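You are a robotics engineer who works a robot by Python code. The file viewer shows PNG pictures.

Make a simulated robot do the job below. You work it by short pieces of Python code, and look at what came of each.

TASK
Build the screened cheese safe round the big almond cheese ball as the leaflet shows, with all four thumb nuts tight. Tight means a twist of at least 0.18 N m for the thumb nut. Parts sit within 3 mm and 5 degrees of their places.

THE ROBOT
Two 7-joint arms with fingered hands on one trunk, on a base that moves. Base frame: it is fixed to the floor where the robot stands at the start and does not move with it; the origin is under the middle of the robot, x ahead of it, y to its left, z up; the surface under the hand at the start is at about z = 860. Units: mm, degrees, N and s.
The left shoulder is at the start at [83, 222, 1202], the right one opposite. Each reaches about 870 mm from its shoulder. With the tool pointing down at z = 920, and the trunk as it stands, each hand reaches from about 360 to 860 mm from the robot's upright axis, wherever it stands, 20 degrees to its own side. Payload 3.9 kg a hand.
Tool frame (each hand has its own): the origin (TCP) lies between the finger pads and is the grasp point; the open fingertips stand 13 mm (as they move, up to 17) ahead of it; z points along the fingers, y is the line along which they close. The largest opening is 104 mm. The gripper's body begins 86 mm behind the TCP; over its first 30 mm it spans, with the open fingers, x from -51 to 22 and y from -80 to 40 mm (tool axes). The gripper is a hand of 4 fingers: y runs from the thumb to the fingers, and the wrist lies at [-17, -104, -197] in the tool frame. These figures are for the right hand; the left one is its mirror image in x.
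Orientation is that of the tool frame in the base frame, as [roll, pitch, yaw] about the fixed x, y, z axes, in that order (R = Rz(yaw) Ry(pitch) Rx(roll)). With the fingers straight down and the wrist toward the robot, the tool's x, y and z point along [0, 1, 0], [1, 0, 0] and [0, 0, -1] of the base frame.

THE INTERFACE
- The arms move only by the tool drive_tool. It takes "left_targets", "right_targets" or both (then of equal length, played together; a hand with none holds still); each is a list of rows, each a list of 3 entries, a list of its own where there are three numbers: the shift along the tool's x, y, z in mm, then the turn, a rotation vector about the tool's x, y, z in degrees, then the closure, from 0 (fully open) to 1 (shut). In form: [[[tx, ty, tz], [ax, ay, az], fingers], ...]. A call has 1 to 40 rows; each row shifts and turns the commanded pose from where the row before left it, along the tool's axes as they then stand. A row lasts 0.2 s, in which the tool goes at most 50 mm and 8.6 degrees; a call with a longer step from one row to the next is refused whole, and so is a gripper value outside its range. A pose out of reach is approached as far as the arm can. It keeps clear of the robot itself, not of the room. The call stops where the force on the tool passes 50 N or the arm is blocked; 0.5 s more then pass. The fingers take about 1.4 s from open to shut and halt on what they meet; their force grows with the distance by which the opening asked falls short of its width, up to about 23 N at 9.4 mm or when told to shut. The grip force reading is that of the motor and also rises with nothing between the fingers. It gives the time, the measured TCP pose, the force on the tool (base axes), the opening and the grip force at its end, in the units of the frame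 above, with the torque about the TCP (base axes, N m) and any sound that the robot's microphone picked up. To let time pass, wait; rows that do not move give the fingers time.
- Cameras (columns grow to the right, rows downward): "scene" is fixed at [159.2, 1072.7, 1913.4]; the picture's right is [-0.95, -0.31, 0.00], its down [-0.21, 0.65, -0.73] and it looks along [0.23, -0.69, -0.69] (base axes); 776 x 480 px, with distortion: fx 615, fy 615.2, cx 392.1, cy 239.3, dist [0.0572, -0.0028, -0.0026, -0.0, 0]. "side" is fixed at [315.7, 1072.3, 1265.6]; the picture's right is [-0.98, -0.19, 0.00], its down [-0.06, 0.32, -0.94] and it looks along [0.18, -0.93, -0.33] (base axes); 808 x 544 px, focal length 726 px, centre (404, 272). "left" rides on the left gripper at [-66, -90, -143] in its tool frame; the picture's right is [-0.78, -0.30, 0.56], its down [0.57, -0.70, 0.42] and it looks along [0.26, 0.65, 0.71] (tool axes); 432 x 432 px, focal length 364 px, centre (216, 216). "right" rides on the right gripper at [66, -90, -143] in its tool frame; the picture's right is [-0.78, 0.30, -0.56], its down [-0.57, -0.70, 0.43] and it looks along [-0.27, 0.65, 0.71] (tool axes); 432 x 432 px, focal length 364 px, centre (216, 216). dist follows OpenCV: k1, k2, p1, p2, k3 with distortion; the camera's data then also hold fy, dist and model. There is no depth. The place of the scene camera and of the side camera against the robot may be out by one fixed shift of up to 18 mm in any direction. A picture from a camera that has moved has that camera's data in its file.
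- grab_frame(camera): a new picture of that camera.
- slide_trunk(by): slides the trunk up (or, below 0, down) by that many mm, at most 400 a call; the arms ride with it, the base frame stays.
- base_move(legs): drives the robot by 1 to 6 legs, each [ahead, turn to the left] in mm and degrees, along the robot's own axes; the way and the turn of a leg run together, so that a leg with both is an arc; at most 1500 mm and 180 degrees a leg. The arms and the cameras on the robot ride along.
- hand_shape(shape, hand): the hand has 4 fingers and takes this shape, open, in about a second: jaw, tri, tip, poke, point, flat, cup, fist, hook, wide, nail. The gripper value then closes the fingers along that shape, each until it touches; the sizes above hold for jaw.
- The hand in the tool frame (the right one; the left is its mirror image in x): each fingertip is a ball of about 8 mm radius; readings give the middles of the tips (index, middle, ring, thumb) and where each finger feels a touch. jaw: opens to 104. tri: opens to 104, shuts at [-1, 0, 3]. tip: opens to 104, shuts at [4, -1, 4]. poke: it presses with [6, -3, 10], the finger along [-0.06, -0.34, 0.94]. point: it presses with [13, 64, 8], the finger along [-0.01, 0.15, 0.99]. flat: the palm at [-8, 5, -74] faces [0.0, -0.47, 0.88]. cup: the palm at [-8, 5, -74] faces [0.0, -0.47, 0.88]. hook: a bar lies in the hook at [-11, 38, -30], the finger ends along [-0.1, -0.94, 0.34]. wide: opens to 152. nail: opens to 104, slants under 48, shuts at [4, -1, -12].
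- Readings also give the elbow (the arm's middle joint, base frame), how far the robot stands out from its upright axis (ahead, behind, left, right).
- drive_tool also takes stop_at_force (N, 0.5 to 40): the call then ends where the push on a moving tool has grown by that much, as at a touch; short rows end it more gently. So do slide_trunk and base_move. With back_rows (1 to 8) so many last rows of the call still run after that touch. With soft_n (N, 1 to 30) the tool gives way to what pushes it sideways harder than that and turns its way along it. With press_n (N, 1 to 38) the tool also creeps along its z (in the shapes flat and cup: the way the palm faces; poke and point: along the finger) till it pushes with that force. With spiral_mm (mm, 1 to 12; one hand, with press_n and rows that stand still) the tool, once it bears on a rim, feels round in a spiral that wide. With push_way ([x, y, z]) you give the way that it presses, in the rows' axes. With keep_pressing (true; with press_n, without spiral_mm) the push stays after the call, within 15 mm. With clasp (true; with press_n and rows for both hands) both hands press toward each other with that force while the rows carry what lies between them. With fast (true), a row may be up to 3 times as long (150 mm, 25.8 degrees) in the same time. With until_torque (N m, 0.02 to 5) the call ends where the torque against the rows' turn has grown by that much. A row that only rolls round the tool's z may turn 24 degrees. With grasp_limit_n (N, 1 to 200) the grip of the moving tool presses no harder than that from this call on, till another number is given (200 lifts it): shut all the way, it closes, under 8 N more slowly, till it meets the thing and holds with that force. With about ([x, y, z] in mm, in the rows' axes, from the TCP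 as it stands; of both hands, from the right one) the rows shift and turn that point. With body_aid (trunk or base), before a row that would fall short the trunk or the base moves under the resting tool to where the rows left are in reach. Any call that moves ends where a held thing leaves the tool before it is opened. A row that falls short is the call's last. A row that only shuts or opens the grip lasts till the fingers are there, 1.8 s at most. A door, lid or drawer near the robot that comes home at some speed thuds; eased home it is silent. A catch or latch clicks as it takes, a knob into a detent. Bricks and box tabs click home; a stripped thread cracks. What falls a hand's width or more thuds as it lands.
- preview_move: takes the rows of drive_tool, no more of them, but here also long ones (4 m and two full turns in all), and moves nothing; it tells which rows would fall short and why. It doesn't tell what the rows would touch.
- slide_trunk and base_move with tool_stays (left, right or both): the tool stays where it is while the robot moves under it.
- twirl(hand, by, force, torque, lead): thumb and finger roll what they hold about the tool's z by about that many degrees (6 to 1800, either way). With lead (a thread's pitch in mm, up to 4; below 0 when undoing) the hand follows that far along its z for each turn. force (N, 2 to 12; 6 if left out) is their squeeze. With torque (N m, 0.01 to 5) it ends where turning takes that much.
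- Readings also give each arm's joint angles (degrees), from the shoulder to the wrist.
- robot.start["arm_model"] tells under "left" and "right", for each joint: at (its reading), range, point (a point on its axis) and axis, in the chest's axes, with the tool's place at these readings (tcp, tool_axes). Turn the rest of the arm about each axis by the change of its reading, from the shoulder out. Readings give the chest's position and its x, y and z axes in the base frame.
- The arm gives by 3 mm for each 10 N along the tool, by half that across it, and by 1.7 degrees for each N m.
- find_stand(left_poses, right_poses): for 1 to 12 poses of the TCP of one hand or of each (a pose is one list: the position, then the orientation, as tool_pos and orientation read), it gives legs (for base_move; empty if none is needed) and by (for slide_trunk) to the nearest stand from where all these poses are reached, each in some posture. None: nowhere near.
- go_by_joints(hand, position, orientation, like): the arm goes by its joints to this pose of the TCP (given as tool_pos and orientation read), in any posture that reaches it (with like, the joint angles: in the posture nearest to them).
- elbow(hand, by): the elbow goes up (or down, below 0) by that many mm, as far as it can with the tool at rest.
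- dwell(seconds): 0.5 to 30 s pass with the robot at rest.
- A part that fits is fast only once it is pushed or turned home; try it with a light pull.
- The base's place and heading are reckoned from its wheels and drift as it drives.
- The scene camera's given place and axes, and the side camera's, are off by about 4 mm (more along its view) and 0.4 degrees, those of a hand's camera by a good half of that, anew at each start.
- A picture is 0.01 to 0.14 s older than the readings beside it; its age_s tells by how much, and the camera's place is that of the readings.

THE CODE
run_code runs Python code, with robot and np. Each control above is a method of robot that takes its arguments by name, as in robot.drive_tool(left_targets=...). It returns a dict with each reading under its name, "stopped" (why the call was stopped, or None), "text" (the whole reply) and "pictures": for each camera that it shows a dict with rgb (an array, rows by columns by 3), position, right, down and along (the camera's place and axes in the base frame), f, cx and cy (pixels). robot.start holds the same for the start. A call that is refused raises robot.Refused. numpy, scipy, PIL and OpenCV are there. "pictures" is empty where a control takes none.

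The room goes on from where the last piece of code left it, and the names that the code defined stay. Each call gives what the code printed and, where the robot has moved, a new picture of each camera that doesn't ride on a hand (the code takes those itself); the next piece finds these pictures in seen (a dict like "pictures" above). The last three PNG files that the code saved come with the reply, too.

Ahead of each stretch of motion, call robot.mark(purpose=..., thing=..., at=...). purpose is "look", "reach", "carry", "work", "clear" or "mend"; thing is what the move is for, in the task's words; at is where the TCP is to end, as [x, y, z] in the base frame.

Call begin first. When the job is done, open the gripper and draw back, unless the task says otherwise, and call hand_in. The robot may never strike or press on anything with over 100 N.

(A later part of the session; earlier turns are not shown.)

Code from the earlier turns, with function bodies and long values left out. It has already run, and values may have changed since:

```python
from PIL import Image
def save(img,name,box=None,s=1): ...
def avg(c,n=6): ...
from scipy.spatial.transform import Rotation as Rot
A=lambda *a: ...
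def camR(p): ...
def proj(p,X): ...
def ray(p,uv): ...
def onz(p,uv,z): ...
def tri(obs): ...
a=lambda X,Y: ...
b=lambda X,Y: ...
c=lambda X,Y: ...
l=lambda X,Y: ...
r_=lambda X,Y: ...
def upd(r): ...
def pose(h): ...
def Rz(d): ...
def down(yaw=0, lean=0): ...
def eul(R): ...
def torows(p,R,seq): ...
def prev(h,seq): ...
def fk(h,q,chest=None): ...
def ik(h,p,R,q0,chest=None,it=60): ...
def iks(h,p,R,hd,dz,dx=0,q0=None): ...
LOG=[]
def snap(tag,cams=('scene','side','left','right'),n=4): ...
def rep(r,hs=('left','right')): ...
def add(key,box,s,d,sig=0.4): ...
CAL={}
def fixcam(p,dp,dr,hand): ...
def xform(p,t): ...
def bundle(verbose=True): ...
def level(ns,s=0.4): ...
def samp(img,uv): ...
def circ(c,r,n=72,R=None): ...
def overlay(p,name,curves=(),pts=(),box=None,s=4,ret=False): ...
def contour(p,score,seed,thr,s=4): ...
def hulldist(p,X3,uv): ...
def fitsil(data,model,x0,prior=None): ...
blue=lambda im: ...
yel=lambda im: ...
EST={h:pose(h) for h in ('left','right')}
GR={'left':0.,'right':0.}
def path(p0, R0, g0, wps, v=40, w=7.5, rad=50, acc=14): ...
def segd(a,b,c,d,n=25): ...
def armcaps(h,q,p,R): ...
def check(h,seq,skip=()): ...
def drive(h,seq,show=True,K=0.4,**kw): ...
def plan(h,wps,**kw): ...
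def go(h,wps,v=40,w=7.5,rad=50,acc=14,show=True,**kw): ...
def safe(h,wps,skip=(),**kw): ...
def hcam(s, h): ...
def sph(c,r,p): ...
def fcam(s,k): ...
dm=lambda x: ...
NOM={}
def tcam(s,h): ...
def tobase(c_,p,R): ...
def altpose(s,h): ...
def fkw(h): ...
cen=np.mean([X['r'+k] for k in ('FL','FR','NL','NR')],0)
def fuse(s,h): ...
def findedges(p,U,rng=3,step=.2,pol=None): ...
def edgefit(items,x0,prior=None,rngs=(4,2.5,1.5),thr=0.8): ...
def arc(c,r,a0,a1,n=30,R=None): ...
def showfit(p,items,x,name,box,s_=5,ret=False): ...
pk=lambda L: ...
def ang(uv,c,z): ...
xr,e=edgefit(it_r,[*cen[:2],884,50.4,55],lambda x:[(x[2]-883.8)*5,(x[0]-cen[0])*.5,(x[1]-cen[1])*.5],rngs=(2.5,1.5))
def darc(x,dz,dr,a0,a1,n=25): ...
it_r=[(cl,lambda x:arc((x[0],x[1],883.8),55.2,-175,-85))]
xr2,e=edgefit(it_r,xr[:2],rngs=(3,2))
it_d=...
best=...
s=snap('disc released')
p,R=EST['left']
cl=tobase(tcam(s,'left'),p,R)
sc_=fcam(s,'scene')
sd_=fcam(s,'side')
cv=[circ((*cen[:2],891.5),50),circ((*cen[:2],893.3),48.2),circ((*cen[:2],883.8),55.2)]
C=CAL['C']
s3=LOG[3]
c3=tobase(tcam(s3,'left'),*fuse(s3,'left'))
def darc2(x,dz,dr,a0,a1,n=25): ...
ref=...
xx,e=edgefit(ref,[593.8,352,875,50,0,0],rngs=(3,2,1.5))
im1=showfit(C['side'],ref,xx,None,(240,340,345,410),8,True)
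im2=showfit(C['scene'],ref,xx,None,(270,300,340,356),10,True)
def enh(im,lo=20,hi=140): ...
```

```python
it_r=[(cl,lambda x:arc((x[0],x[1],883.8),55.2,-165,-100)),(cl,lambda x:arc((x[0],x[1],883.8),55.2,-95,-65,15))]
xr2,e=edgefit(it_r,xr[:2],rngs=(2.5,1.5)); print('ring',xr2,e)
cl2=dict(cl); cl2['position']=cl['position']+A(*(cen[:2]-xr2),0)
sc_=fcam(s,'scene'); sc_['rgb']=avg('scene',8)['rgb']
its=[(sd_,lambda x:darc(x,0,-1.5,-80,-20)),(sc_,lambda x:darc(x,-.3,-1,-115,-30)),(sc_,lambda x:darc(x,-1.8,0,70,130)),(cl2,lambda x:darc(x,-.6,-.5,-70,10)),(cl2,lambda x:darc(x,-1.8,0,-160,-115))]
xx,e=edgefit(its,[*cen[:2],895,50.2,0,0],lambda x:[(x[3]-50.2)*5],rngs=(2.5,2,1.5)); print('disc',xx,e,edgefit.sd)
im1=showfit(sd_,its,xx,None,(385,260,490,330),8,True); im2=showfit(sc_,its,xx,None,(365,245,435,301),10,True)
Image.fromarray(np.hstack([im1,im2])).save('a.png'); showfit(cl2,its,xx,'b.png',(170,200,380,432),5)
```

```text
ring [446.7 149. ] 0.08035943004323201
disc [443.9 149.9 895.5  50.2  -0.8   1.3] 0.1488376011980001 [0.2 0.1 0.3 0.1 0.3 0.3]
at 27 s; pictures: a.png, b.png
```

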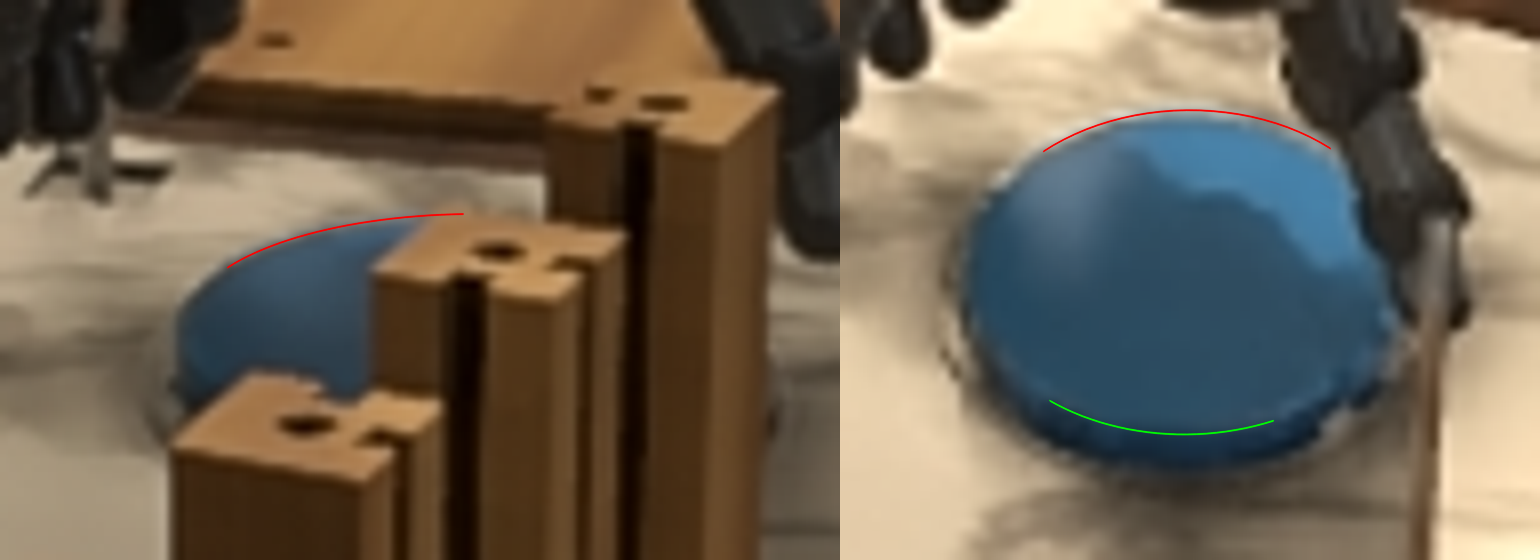

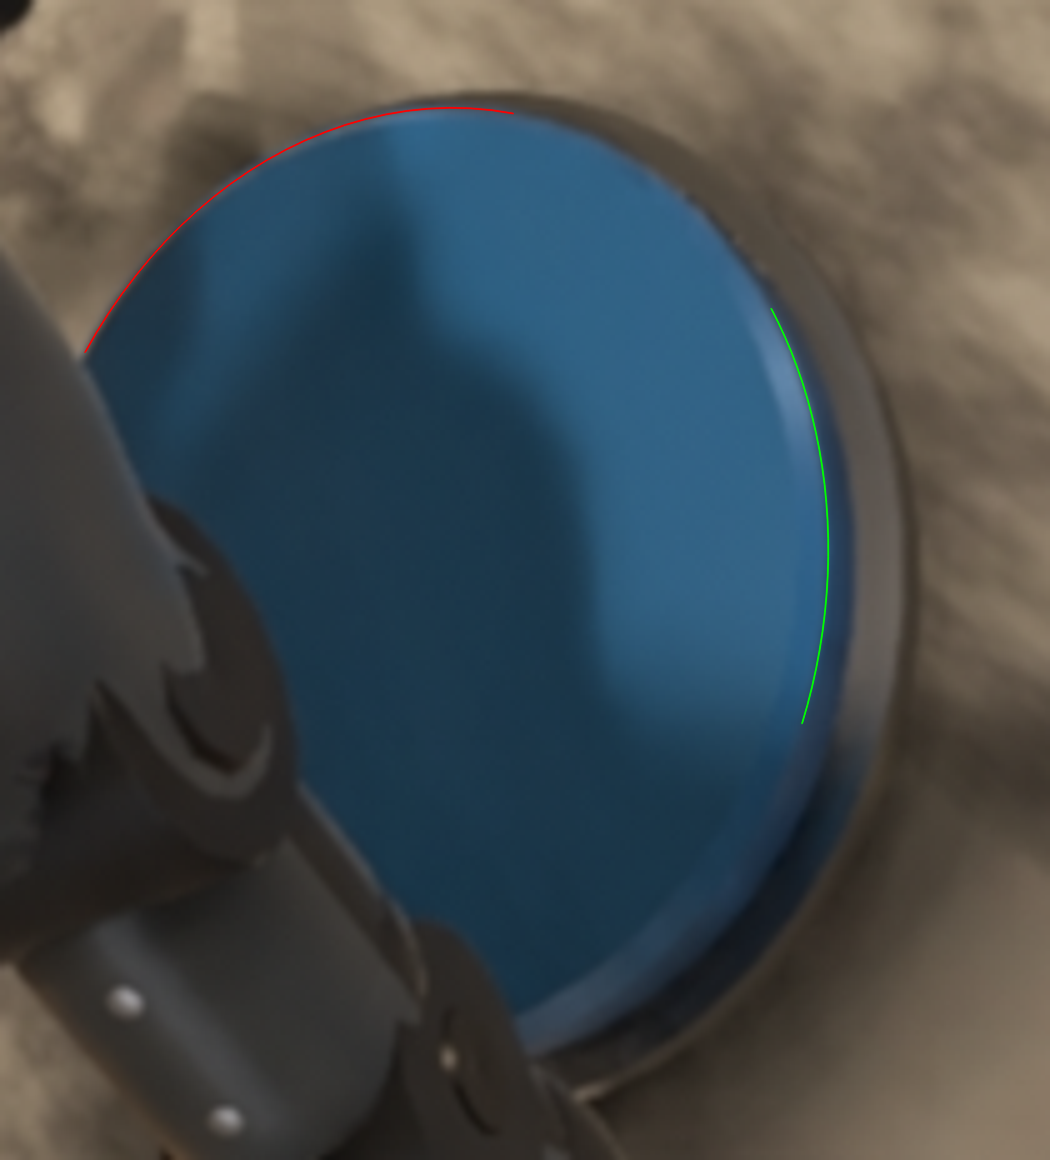

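```python
CMD={h:EST[h] for h in EST}   # best guess of the commanded pose
ERR=[]
def settle(seq,n=1): return seq+[seq[-1]]*n
def drive(h,seq,show=True,K=0.5,**kw):
    p,R=EST[h]
    for i in range(0,len(seq),40):
        part=seq[i:i+40]
        r=robot.drive_tool(**{h+'_targets':torows(p,R,part)},**kw); upd(r); p,R=A(part[-1][0]),part[-1][1]; GR[h]=part[-1][2]
        if r['stopped']: break
    pic=robot.grab_frame(camera=h)['pictures'][h]
    pm,Rm=fuse({'L':pose('left'),'R':pose('right'),h:pic},h); d=pm-p; dr=(Rm*R.inv()).as_rotvec()
    k=1 if (r['stopped'] or np.linalg.norm(d)>5 or 'press_n' in kw or 'soft_n' in kw) else K
    EST[h]=(p+k*d,Rot.from_rotvec(k*dr)*R); MEAS[h]=(pm,Rm)
    if show:
        rep(r,(h,))
        with np.printoptions(precision=2): print('  fused',pm,'meas-target',d,np.degrees(dr),'rows',len(seq))
    return r
MEAS=dict(EST)
def go(h,wps,v=40,w=7.5,rad=50,acc=14,show=True,still=0,K=0.5,**kw): return drive(h,settle(plan(h,wps,v=v,w=w,rad=rad,acc=acc),still),show,K,**kw)
for h in NOM:
    ps=[s_['L' if h=='left' else 'R'][1].inv().apply(s_[h]['position']-s_['L' if h=='left' else 'R'][0]) for s_ in LOG]; print(h,np.mean(ps,0))
pl=A(607.6,505,876); Rg=down(0); p0=EST['left'][0]
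wps=[(A(*p0[:2],1062),down(-21),0.1),(A(pl[0]-2,pl[1],1062),Rg,0),(A(pl[0]-2,pl[1],925),Rg,0)]
if safe('left',wps+[(A(pl[0]-2,pl[1],866),Rg,0)],rad=45):
    robot.mark(purpose='reach',thing='yellow plate',at=[pl[0]-2,pl[1],868])
    r=go('left',wps,rad=45,still=1); print(r['left_fingertips'])
    s=snap('over plate'); save(s['left']['rgb'],'a.png',s=2.5); save(s['scene']['rgb'],'b.png',(365,245,435,300),14)
```

```text
left [ -66.5  -90.4 -143. ]
right [  66.9  -90.5 -142.7]
check ({'upper': (191, 'rodNL'), 'fore': (30, 'post1'), 'hand': (38, 'post1'), 'cam': (28, 'rodNR')}, np.float64(0.2), array([ 54.,  18., -29.,  22.,  59., -37., -26.])) every row is in reach
t 34.0 stopped: None
  left [606.6, 506.3, 927.1] [-180.0, -0.4, 89.8] F [-0.8, 0.0, -0.4] T [0.01, -0.01, 0.01] w 151.9 g 0.0 el [180.1, 392.9, 1184.4] q [45.2, 25.3, -25.9, 47.8, 47.1, -48.1, -11.8]
    left joints allow a turn about the tool's z of : [10.0, -80.0]
  fused [606.93 505.29 926.9 ] meas-target [1.33 0.29 1.9 ] [ 0.37 -0.04 -0.18] rows 21
[[-14.5, 82.4, -14.4], [11.4, 84.3, -13.3], [36.7, 84.7, -17.2], [0.5, -84.0, -14.1]]
at 34 s; pictures: scene, side, a.png, b.png
```

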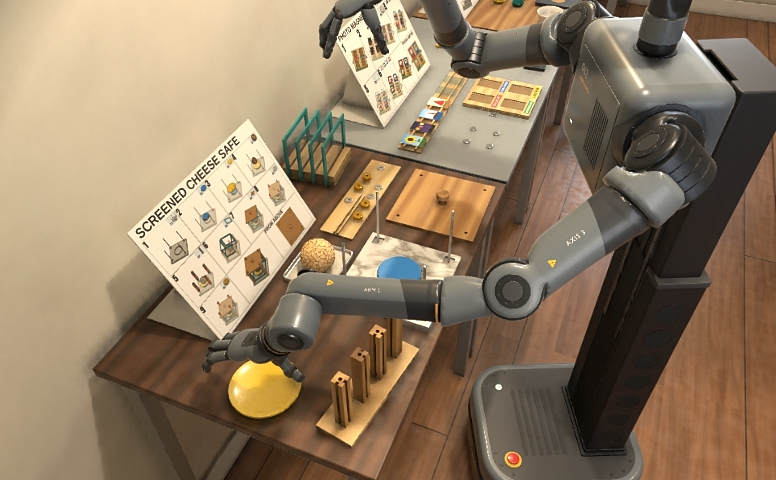

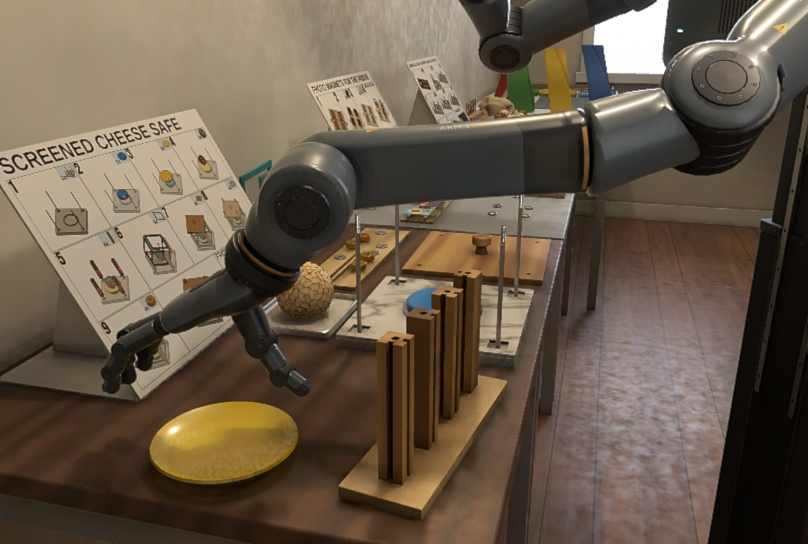

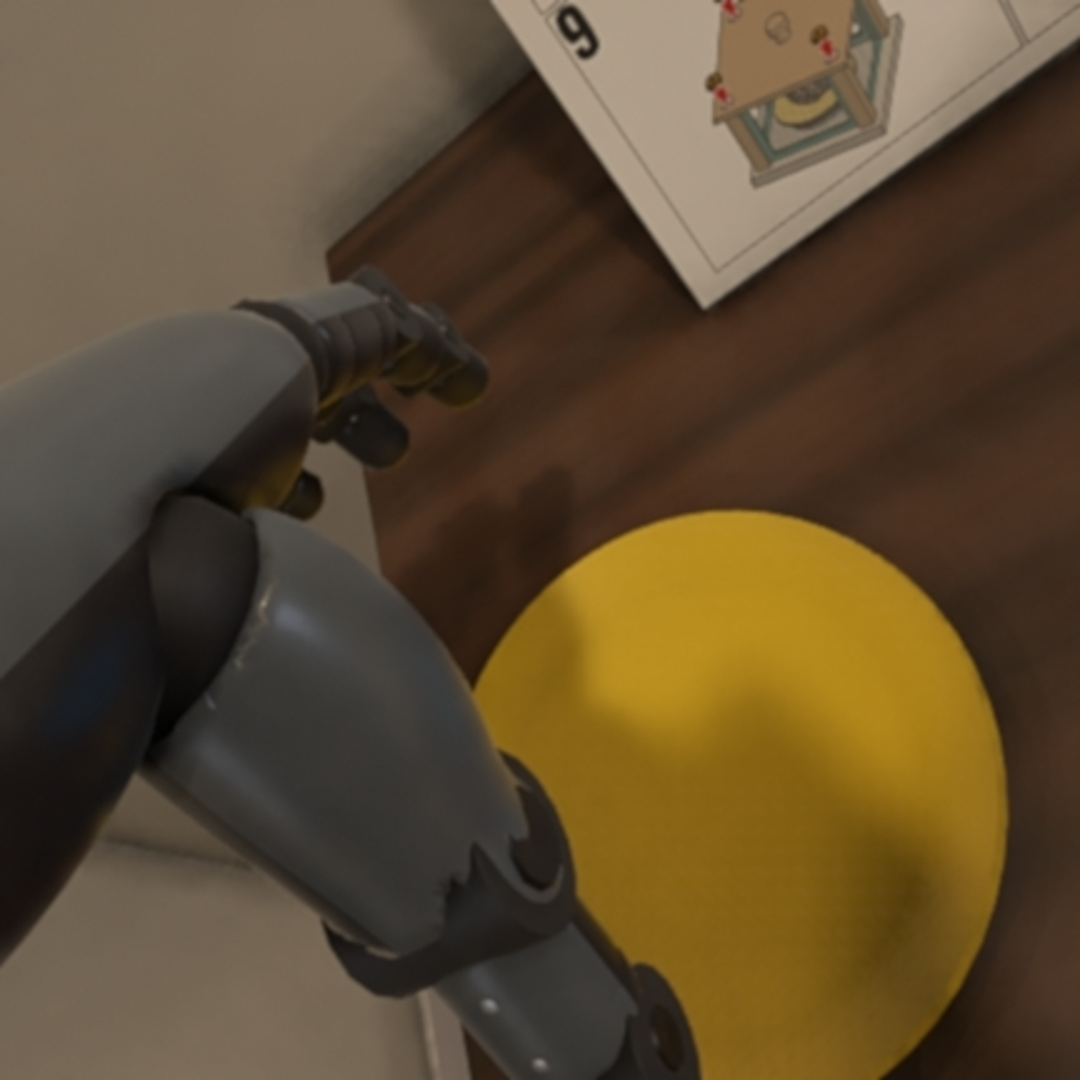

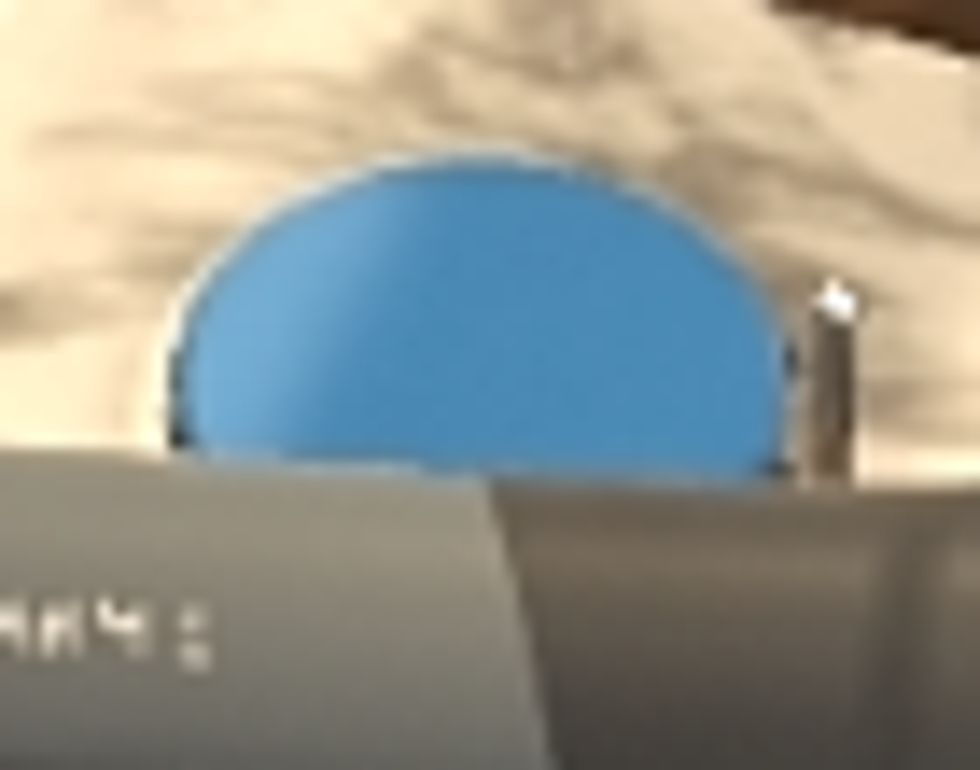

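```python
p,R=MEAS['left']; cl=tobase(tcam(s,'left'),p,R); C=CAL['C']; sd_=fcam(s,'side')
its=[(cl,lambda x:arc(x[:3],x[3]-.5,-75,12)),(cl,lambda x:arc(A(x[:3])-A(0,0,1.5),x[3],-150,-85)),(C['side'],lambda x:arc(x[:3],x[3]-.8,-150,-30)),(C['side'],lambda x:arc(A(x[:3])-A(0,0,x[4]),x[3],30,150),(-1,-1,0)),(C['scene'],lambda x:arc(A(x[:3])-A(0,0,.4),x[3]-.3,-170,-30)),(C[(2,'left')],lambda x:arc(A(x[:3])-A(0,0,1),x[3],0,355,60))]
its[3]=its[3][:2]
xp,e=edgefit(its,[607.6,505,876.5,70,3],rngs=(3,2,1.5)); print(xp,e,edgefit.sd)
overlay(sd_,'a.png',[sph(p+R.apply(t),8,sd_) for t in s['tipsL']]+[circ(xp[:3],xp[3])],box=(85,280,335,500),s=6)
showfit(cl,its,xp,'b.png',(150,180,432,432),4)
```

```text
[606.2 505.3 877.   70.4   2.8] 0.14302060227585087 [0.1 0.1 0.1 0.1 0.3]
at 34 s; pictures: a.png, b.png
```

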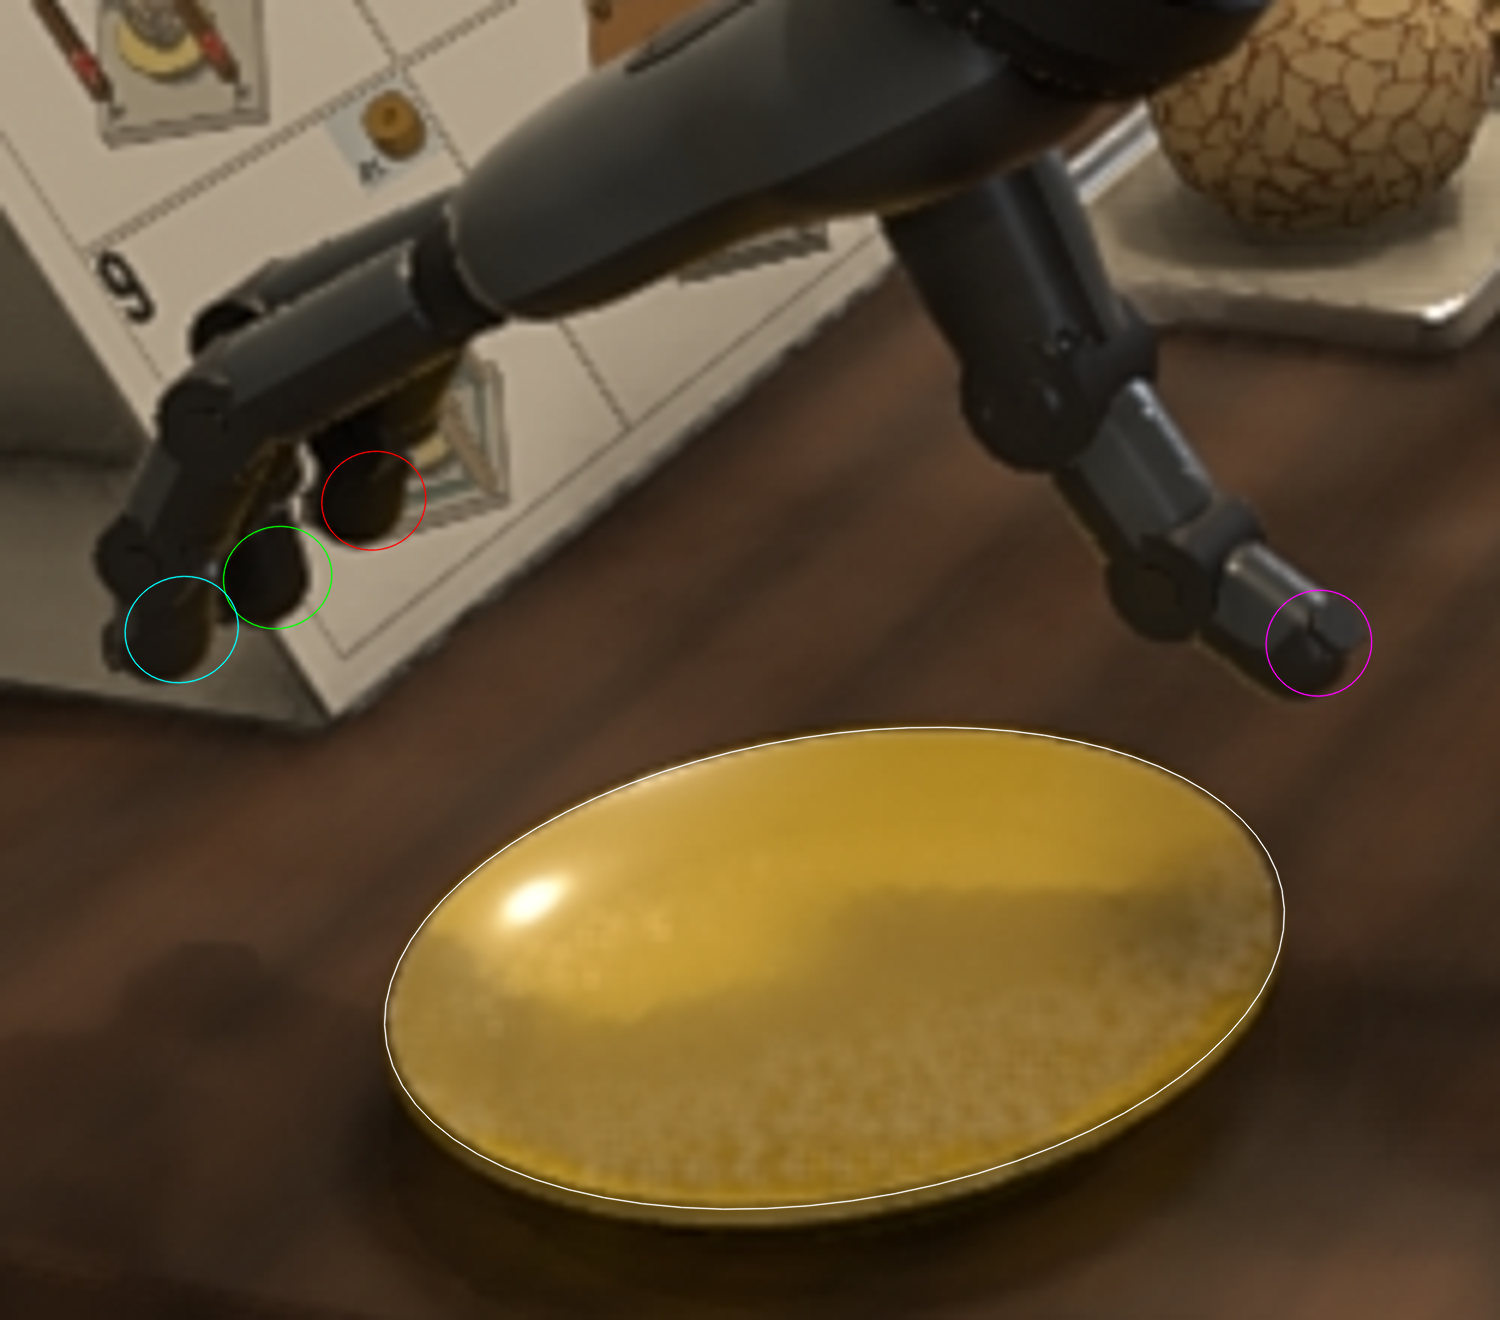

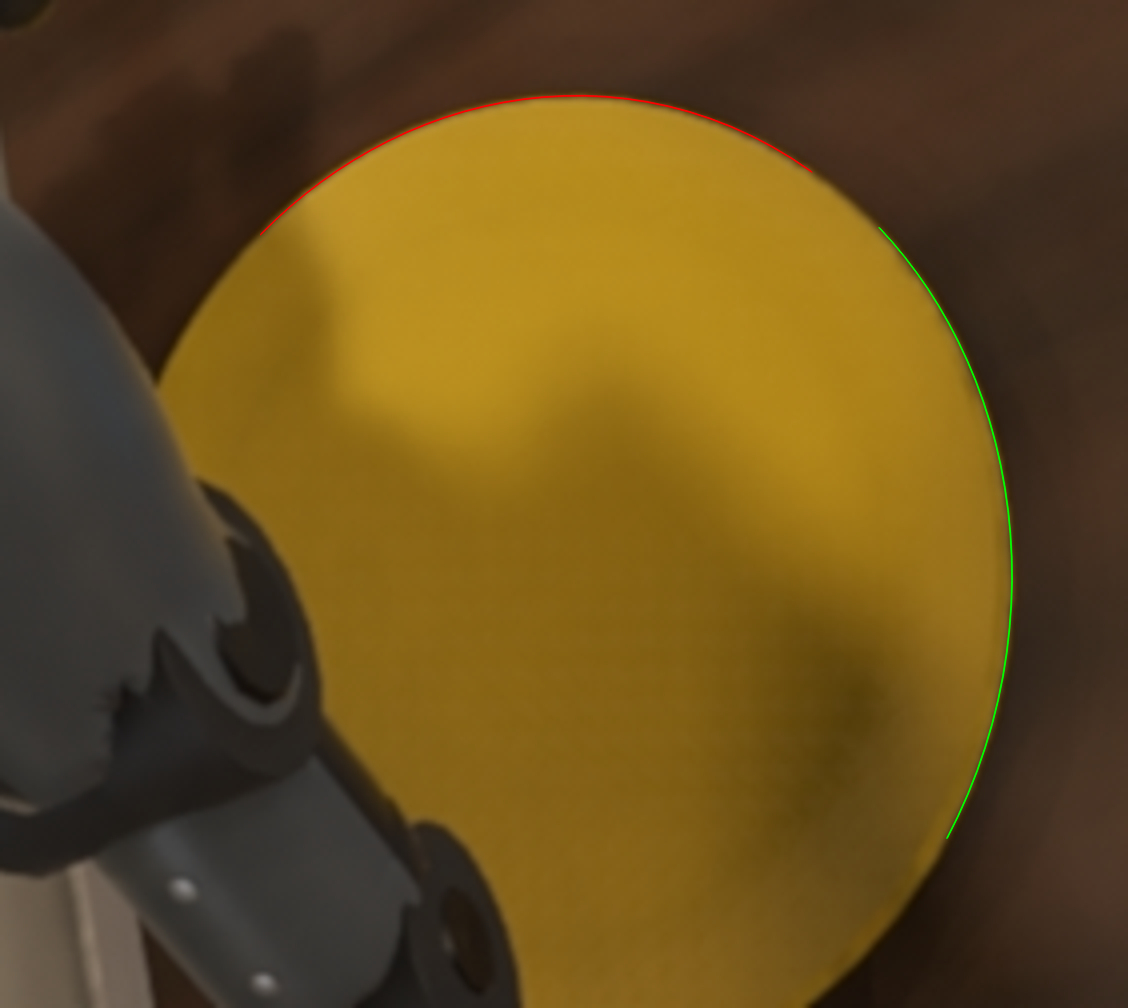

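```python
pl=A(606.0,505.5,877); Rg=down(0,-4); pg=A(pl[0]-6,pl[1]+0.5,865)
wps=[(pg+A(2,0,20),Rg,0),(pg+A(2,0,1),Rg,0)]
if safe('left',wps,v=20):
    robot.mark(purpose='reach',thing='yellow plate',at=pg.tolist())
    r=go('left',wps,v=20,stop_at_force=4,still=1,K=.8); print(r['left_fingertips'])
    s=snap('at plate'); p,R=MEAS['left']; sd_=fcam(s,'side'); cl=tobase(tcam(s,'left'),p,R)
    overlay(sd_,'a.png',[sph(p+R.apply(t),8,sd_) for t in s['tipsL']]+[circ(xp[:3],xp[3])],box=(105,330,335,500),s=6)
    overlay(cl,'b.png',[sph(p+R.apply(t),8,cl) for t in s['tipsL']]+[circ(xp[:3],xp[3])],s=3)
    print([p+R.apply(t) for t in s['tipsL']])
```

```text
check ({'upper': (197, 'rodNL'), 'fore': (41, 'post1'), 'hand': (49, 'post1'), 'cam': (62, 'post2')}, np.float64(3.5), array([ 60.,  24., -67.,  23.,  90., -34., -20.])) left hand would fall short: row 4 (row 4: the arm is stretched; short by 7.0 mm and 0.0 degrees; the last pose is in reach with the trunk moved by -150.0 mm; with body_aid the robot looks for a place from which the rows are in reach)
at 34 s; pictures: scene, side
```

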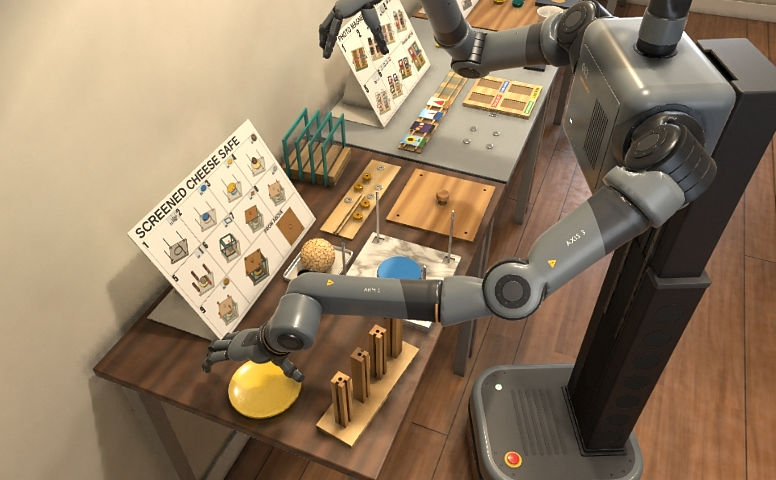

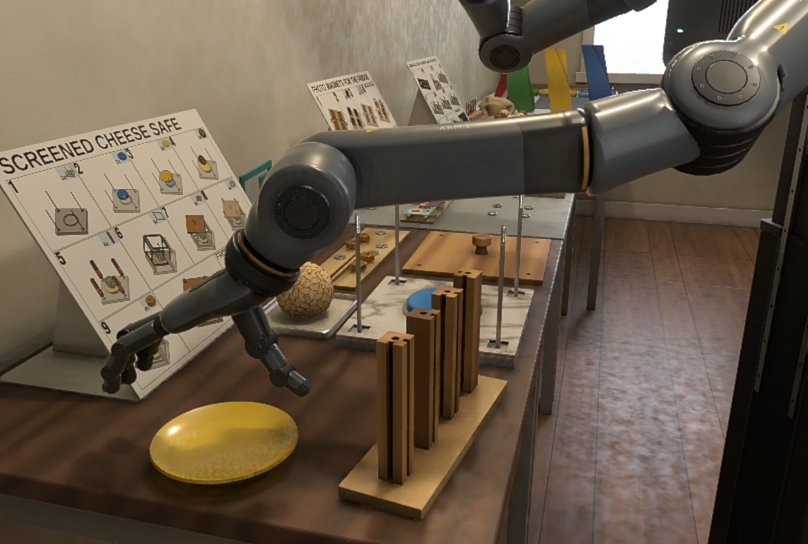

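```python
yw=25; Rg=down(yw,-4); F=down(yw); pg=A(*pl[:2],865)-F.apply([-0.5,6,0]); fy=F.apply([0,1,0])
wps=[(pg+2*fy+A(0,0,28),Rg,0),(pg+2*fy+A(0,0,1),Rg,0)]
if safe('left',wps,v=25,rad=10):
    robot.mark(purpose='reach',thing='yellow plate',at=pg.tolist())
    r=go('left',wps,v=25,rad=10,still=1,K=.8); print(r['left_fingertips'])
    s=snap('at plate'); p,R=MEAS['left']; sd_=fcam(s,'side'); cl=tobase(tcam(s,'left'),p,R)
    overlay(sd_,'a.png',[sph(p+R.apply(t),8,sd_) for t in s['tipsL']]+[circ(xp[:3],xp[3])],box=(105,330,335,500),s=6)
    overlay(cl,'b.png',[sph(p+R.apply(t),8,cl) for t in s['tipsL']]+[circ(xp[:3],xp[3])],s=3)
    print([p+R.apply(t) for t in s['tipsL']])
```

```text
check ({'upper': (179, 'rodNL'), 'fore': (39, 'post2'), 'hand': (56, 'post1'), 'cam': (81, 'post2')}, np.float64(0.1), array([ 48.,  17., -30.,  32.,  26., -41.,  23.])) every row is in reach
t 35.7 stopped: None
  left [601.6, 507.1, 866.1] [-175.7, 0.1, 115.2] F [-0.4, 0.4, -0.3] T [0.02, -0.02, 0.01] w 151.9 g 0.1 el [211.0, 351.4, 1190.1] q [49.7, 15.8, -29.5, 28.0, 27.6, -40.2, 21.5]
    left joints allow a turn about the tool's z of : [10.0, -20.0]
  fused [602.34 506.12 866.3 ] meas-target [0.18 1.86 0.3 ] [-0.22  0.24  0.23] rows 8
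[[-14.5, 82.4, -14.4], [11.4, 84.3, -13.3], [36.7, 84.7, -17.2], [0.5, -84.0, -14.1]]
[array([683.8, 528.5, 874.5]), array([674.4, 552.7, 873.2]), array([664.3, 575.9, 877. ]), array([527.3, 471.4, 886.7])]
at 36 s; pictures: scene, side, a.png, b.png
```

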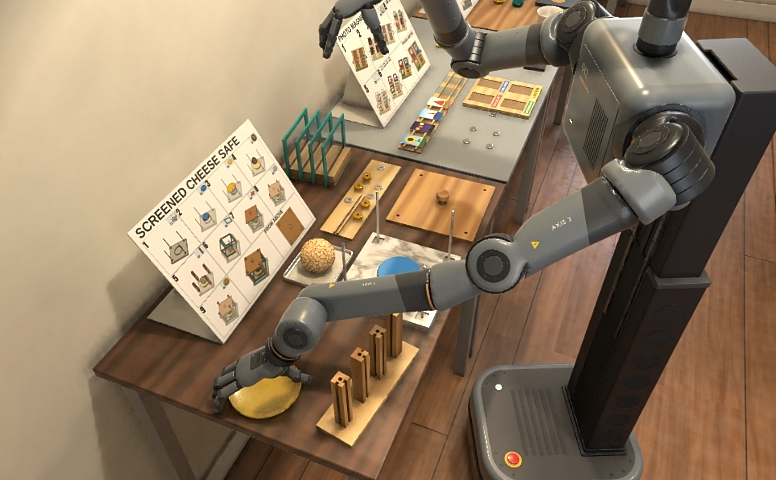

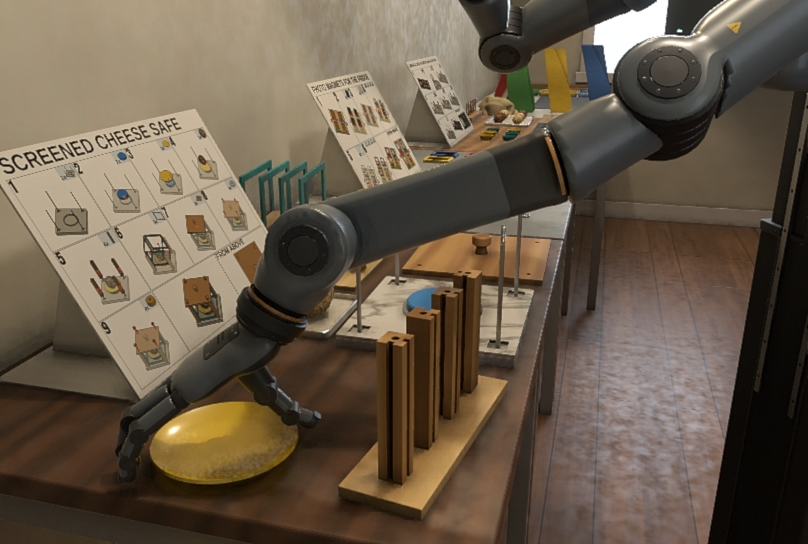

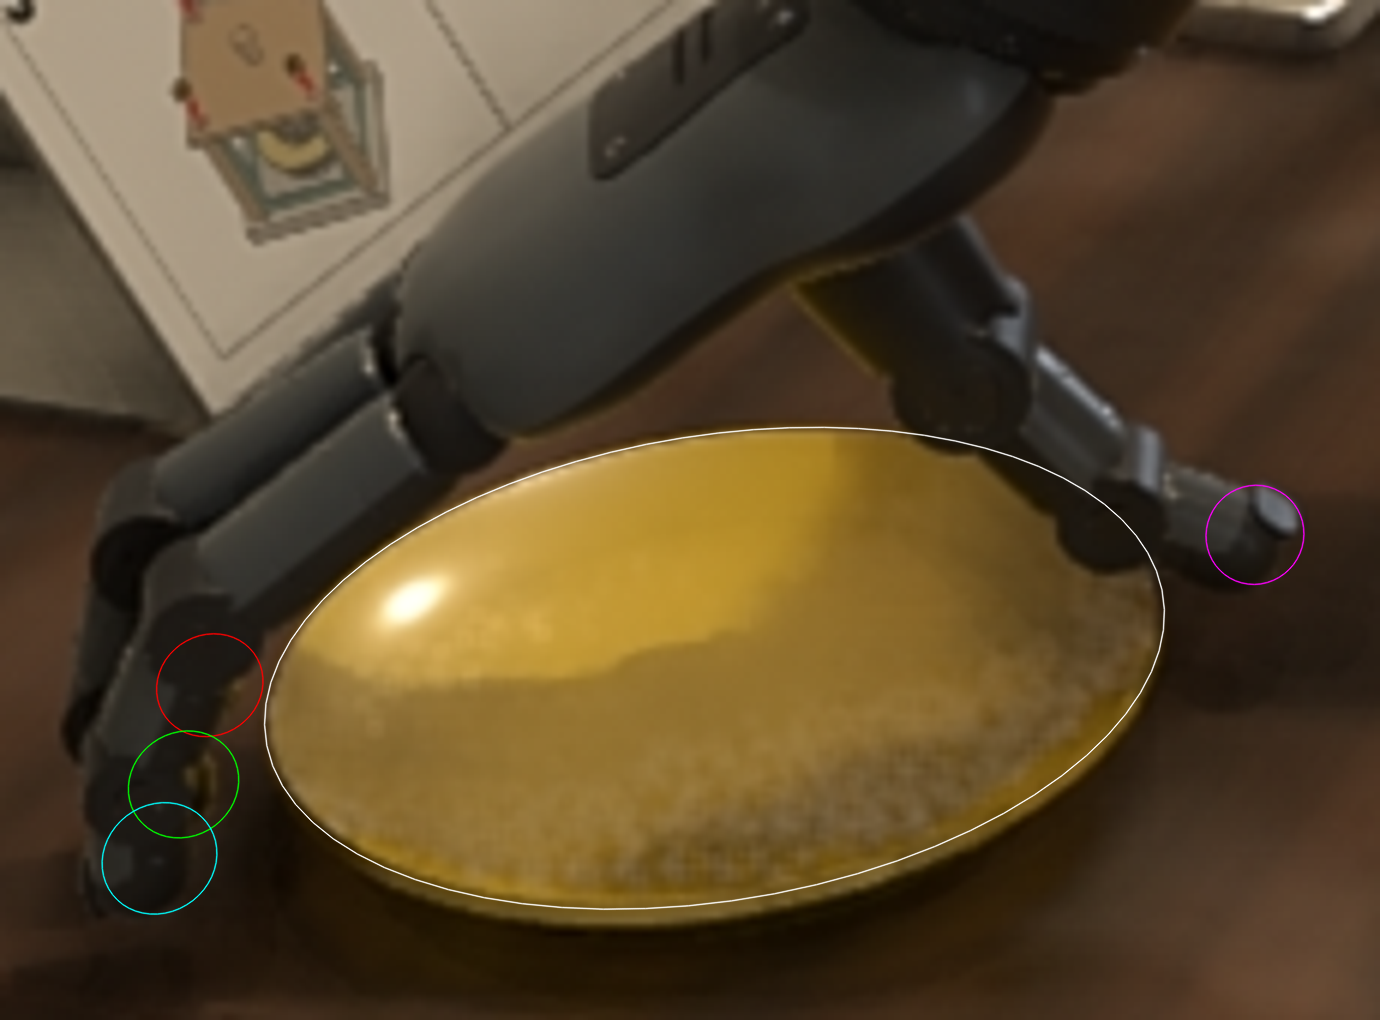

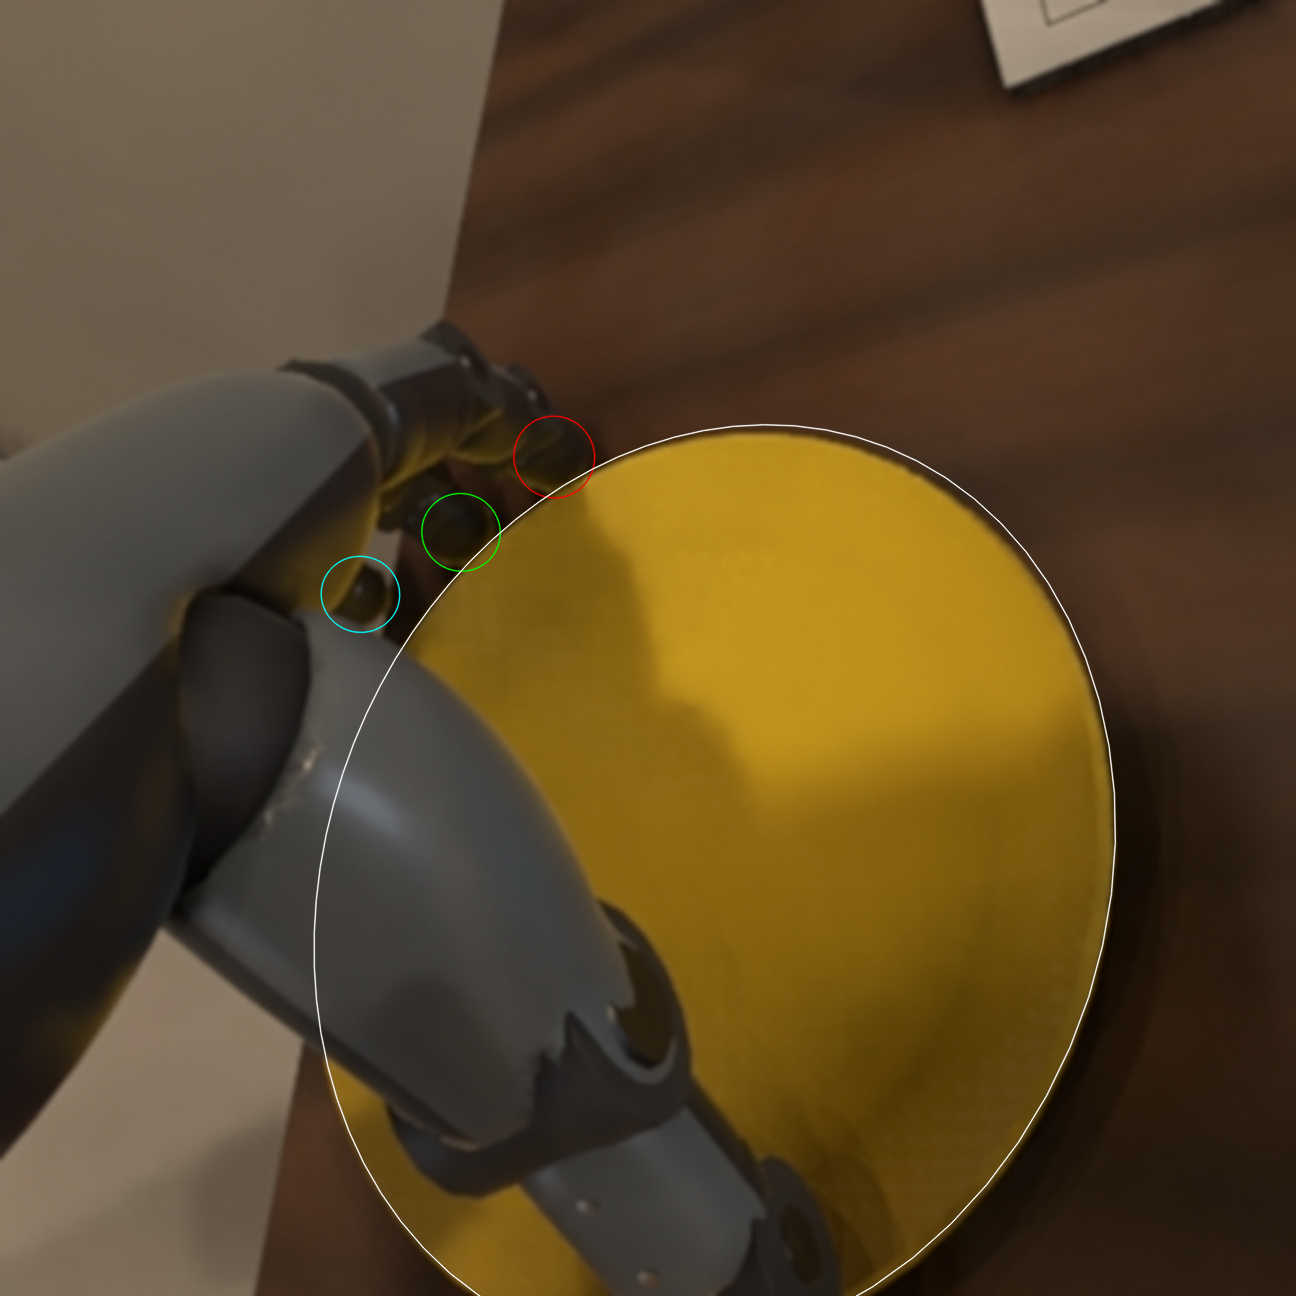

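```python
p,R=EST['left']; pg=A(*p[:2],865.2)-5*fy-0.8*F.apply([1,0,0])
r=drive('left',[(pg,Rg,0),(pg,Rg,0),(pg,Rg,1)],grasp_limit_n=7); print(r['left_fingertips'])
s=snap('plate gripped'); p,R=MEAS['left']; sd_=fcam(s,'side'); cl=tobase(tcam(s,'left'),p,R)
overlay(sd_,'a.png',[circ(xp[:3],xp[3])],box=(105,330,335,500),s=6)
overlay(cl,'b.png',[circ(xp[:3],xp[3])],s=2.5)
print([p+R.apply(t) for t in s['tipsL']])
```

```text
t 37.5 stopped: None
  left [598.1, 503.4, 866.4] [-176.5, 0.0, 114.8] F [-0.7, 0.0, 3.3] T [0.07, -0.05, 0.0] w 140.1 g 5.1 el [200.5, 353.3, 1177.2] q [46.4, 17.0, -28.8, 33.9, 25.0, -41.6, 23.2]
    left_mean force : [0.48, 0.05, 1.74]
    left_touch : [None, [10.4, 78.8, -2.0], None, [0.0, -65.6, -6.9]]
    right_mean force : [-0.28, -0.01, 0.12]
    left joints allow a turn about the tool's z of : [10.0, -30.0]
  fused [598.34 503.13 866.32] meas-target [0.22 0.22 1.12] [ 0.19 -0.42 -0.17] rows 3
[[-15.3, 78.9, -11.8], [11.5, 76.8, -6.6], [35.7, 72.3, -6.7], [0.4, -75.5, -5.7]]
[array([676.9, 522.6, 873.2]), array([663.4, 545.9, 868.2]), array([649.2, 566. , 868.5]), array([530.1, 472. , 876.7])]
at 38 s; pictures: scene, side, a.png, b.png
```

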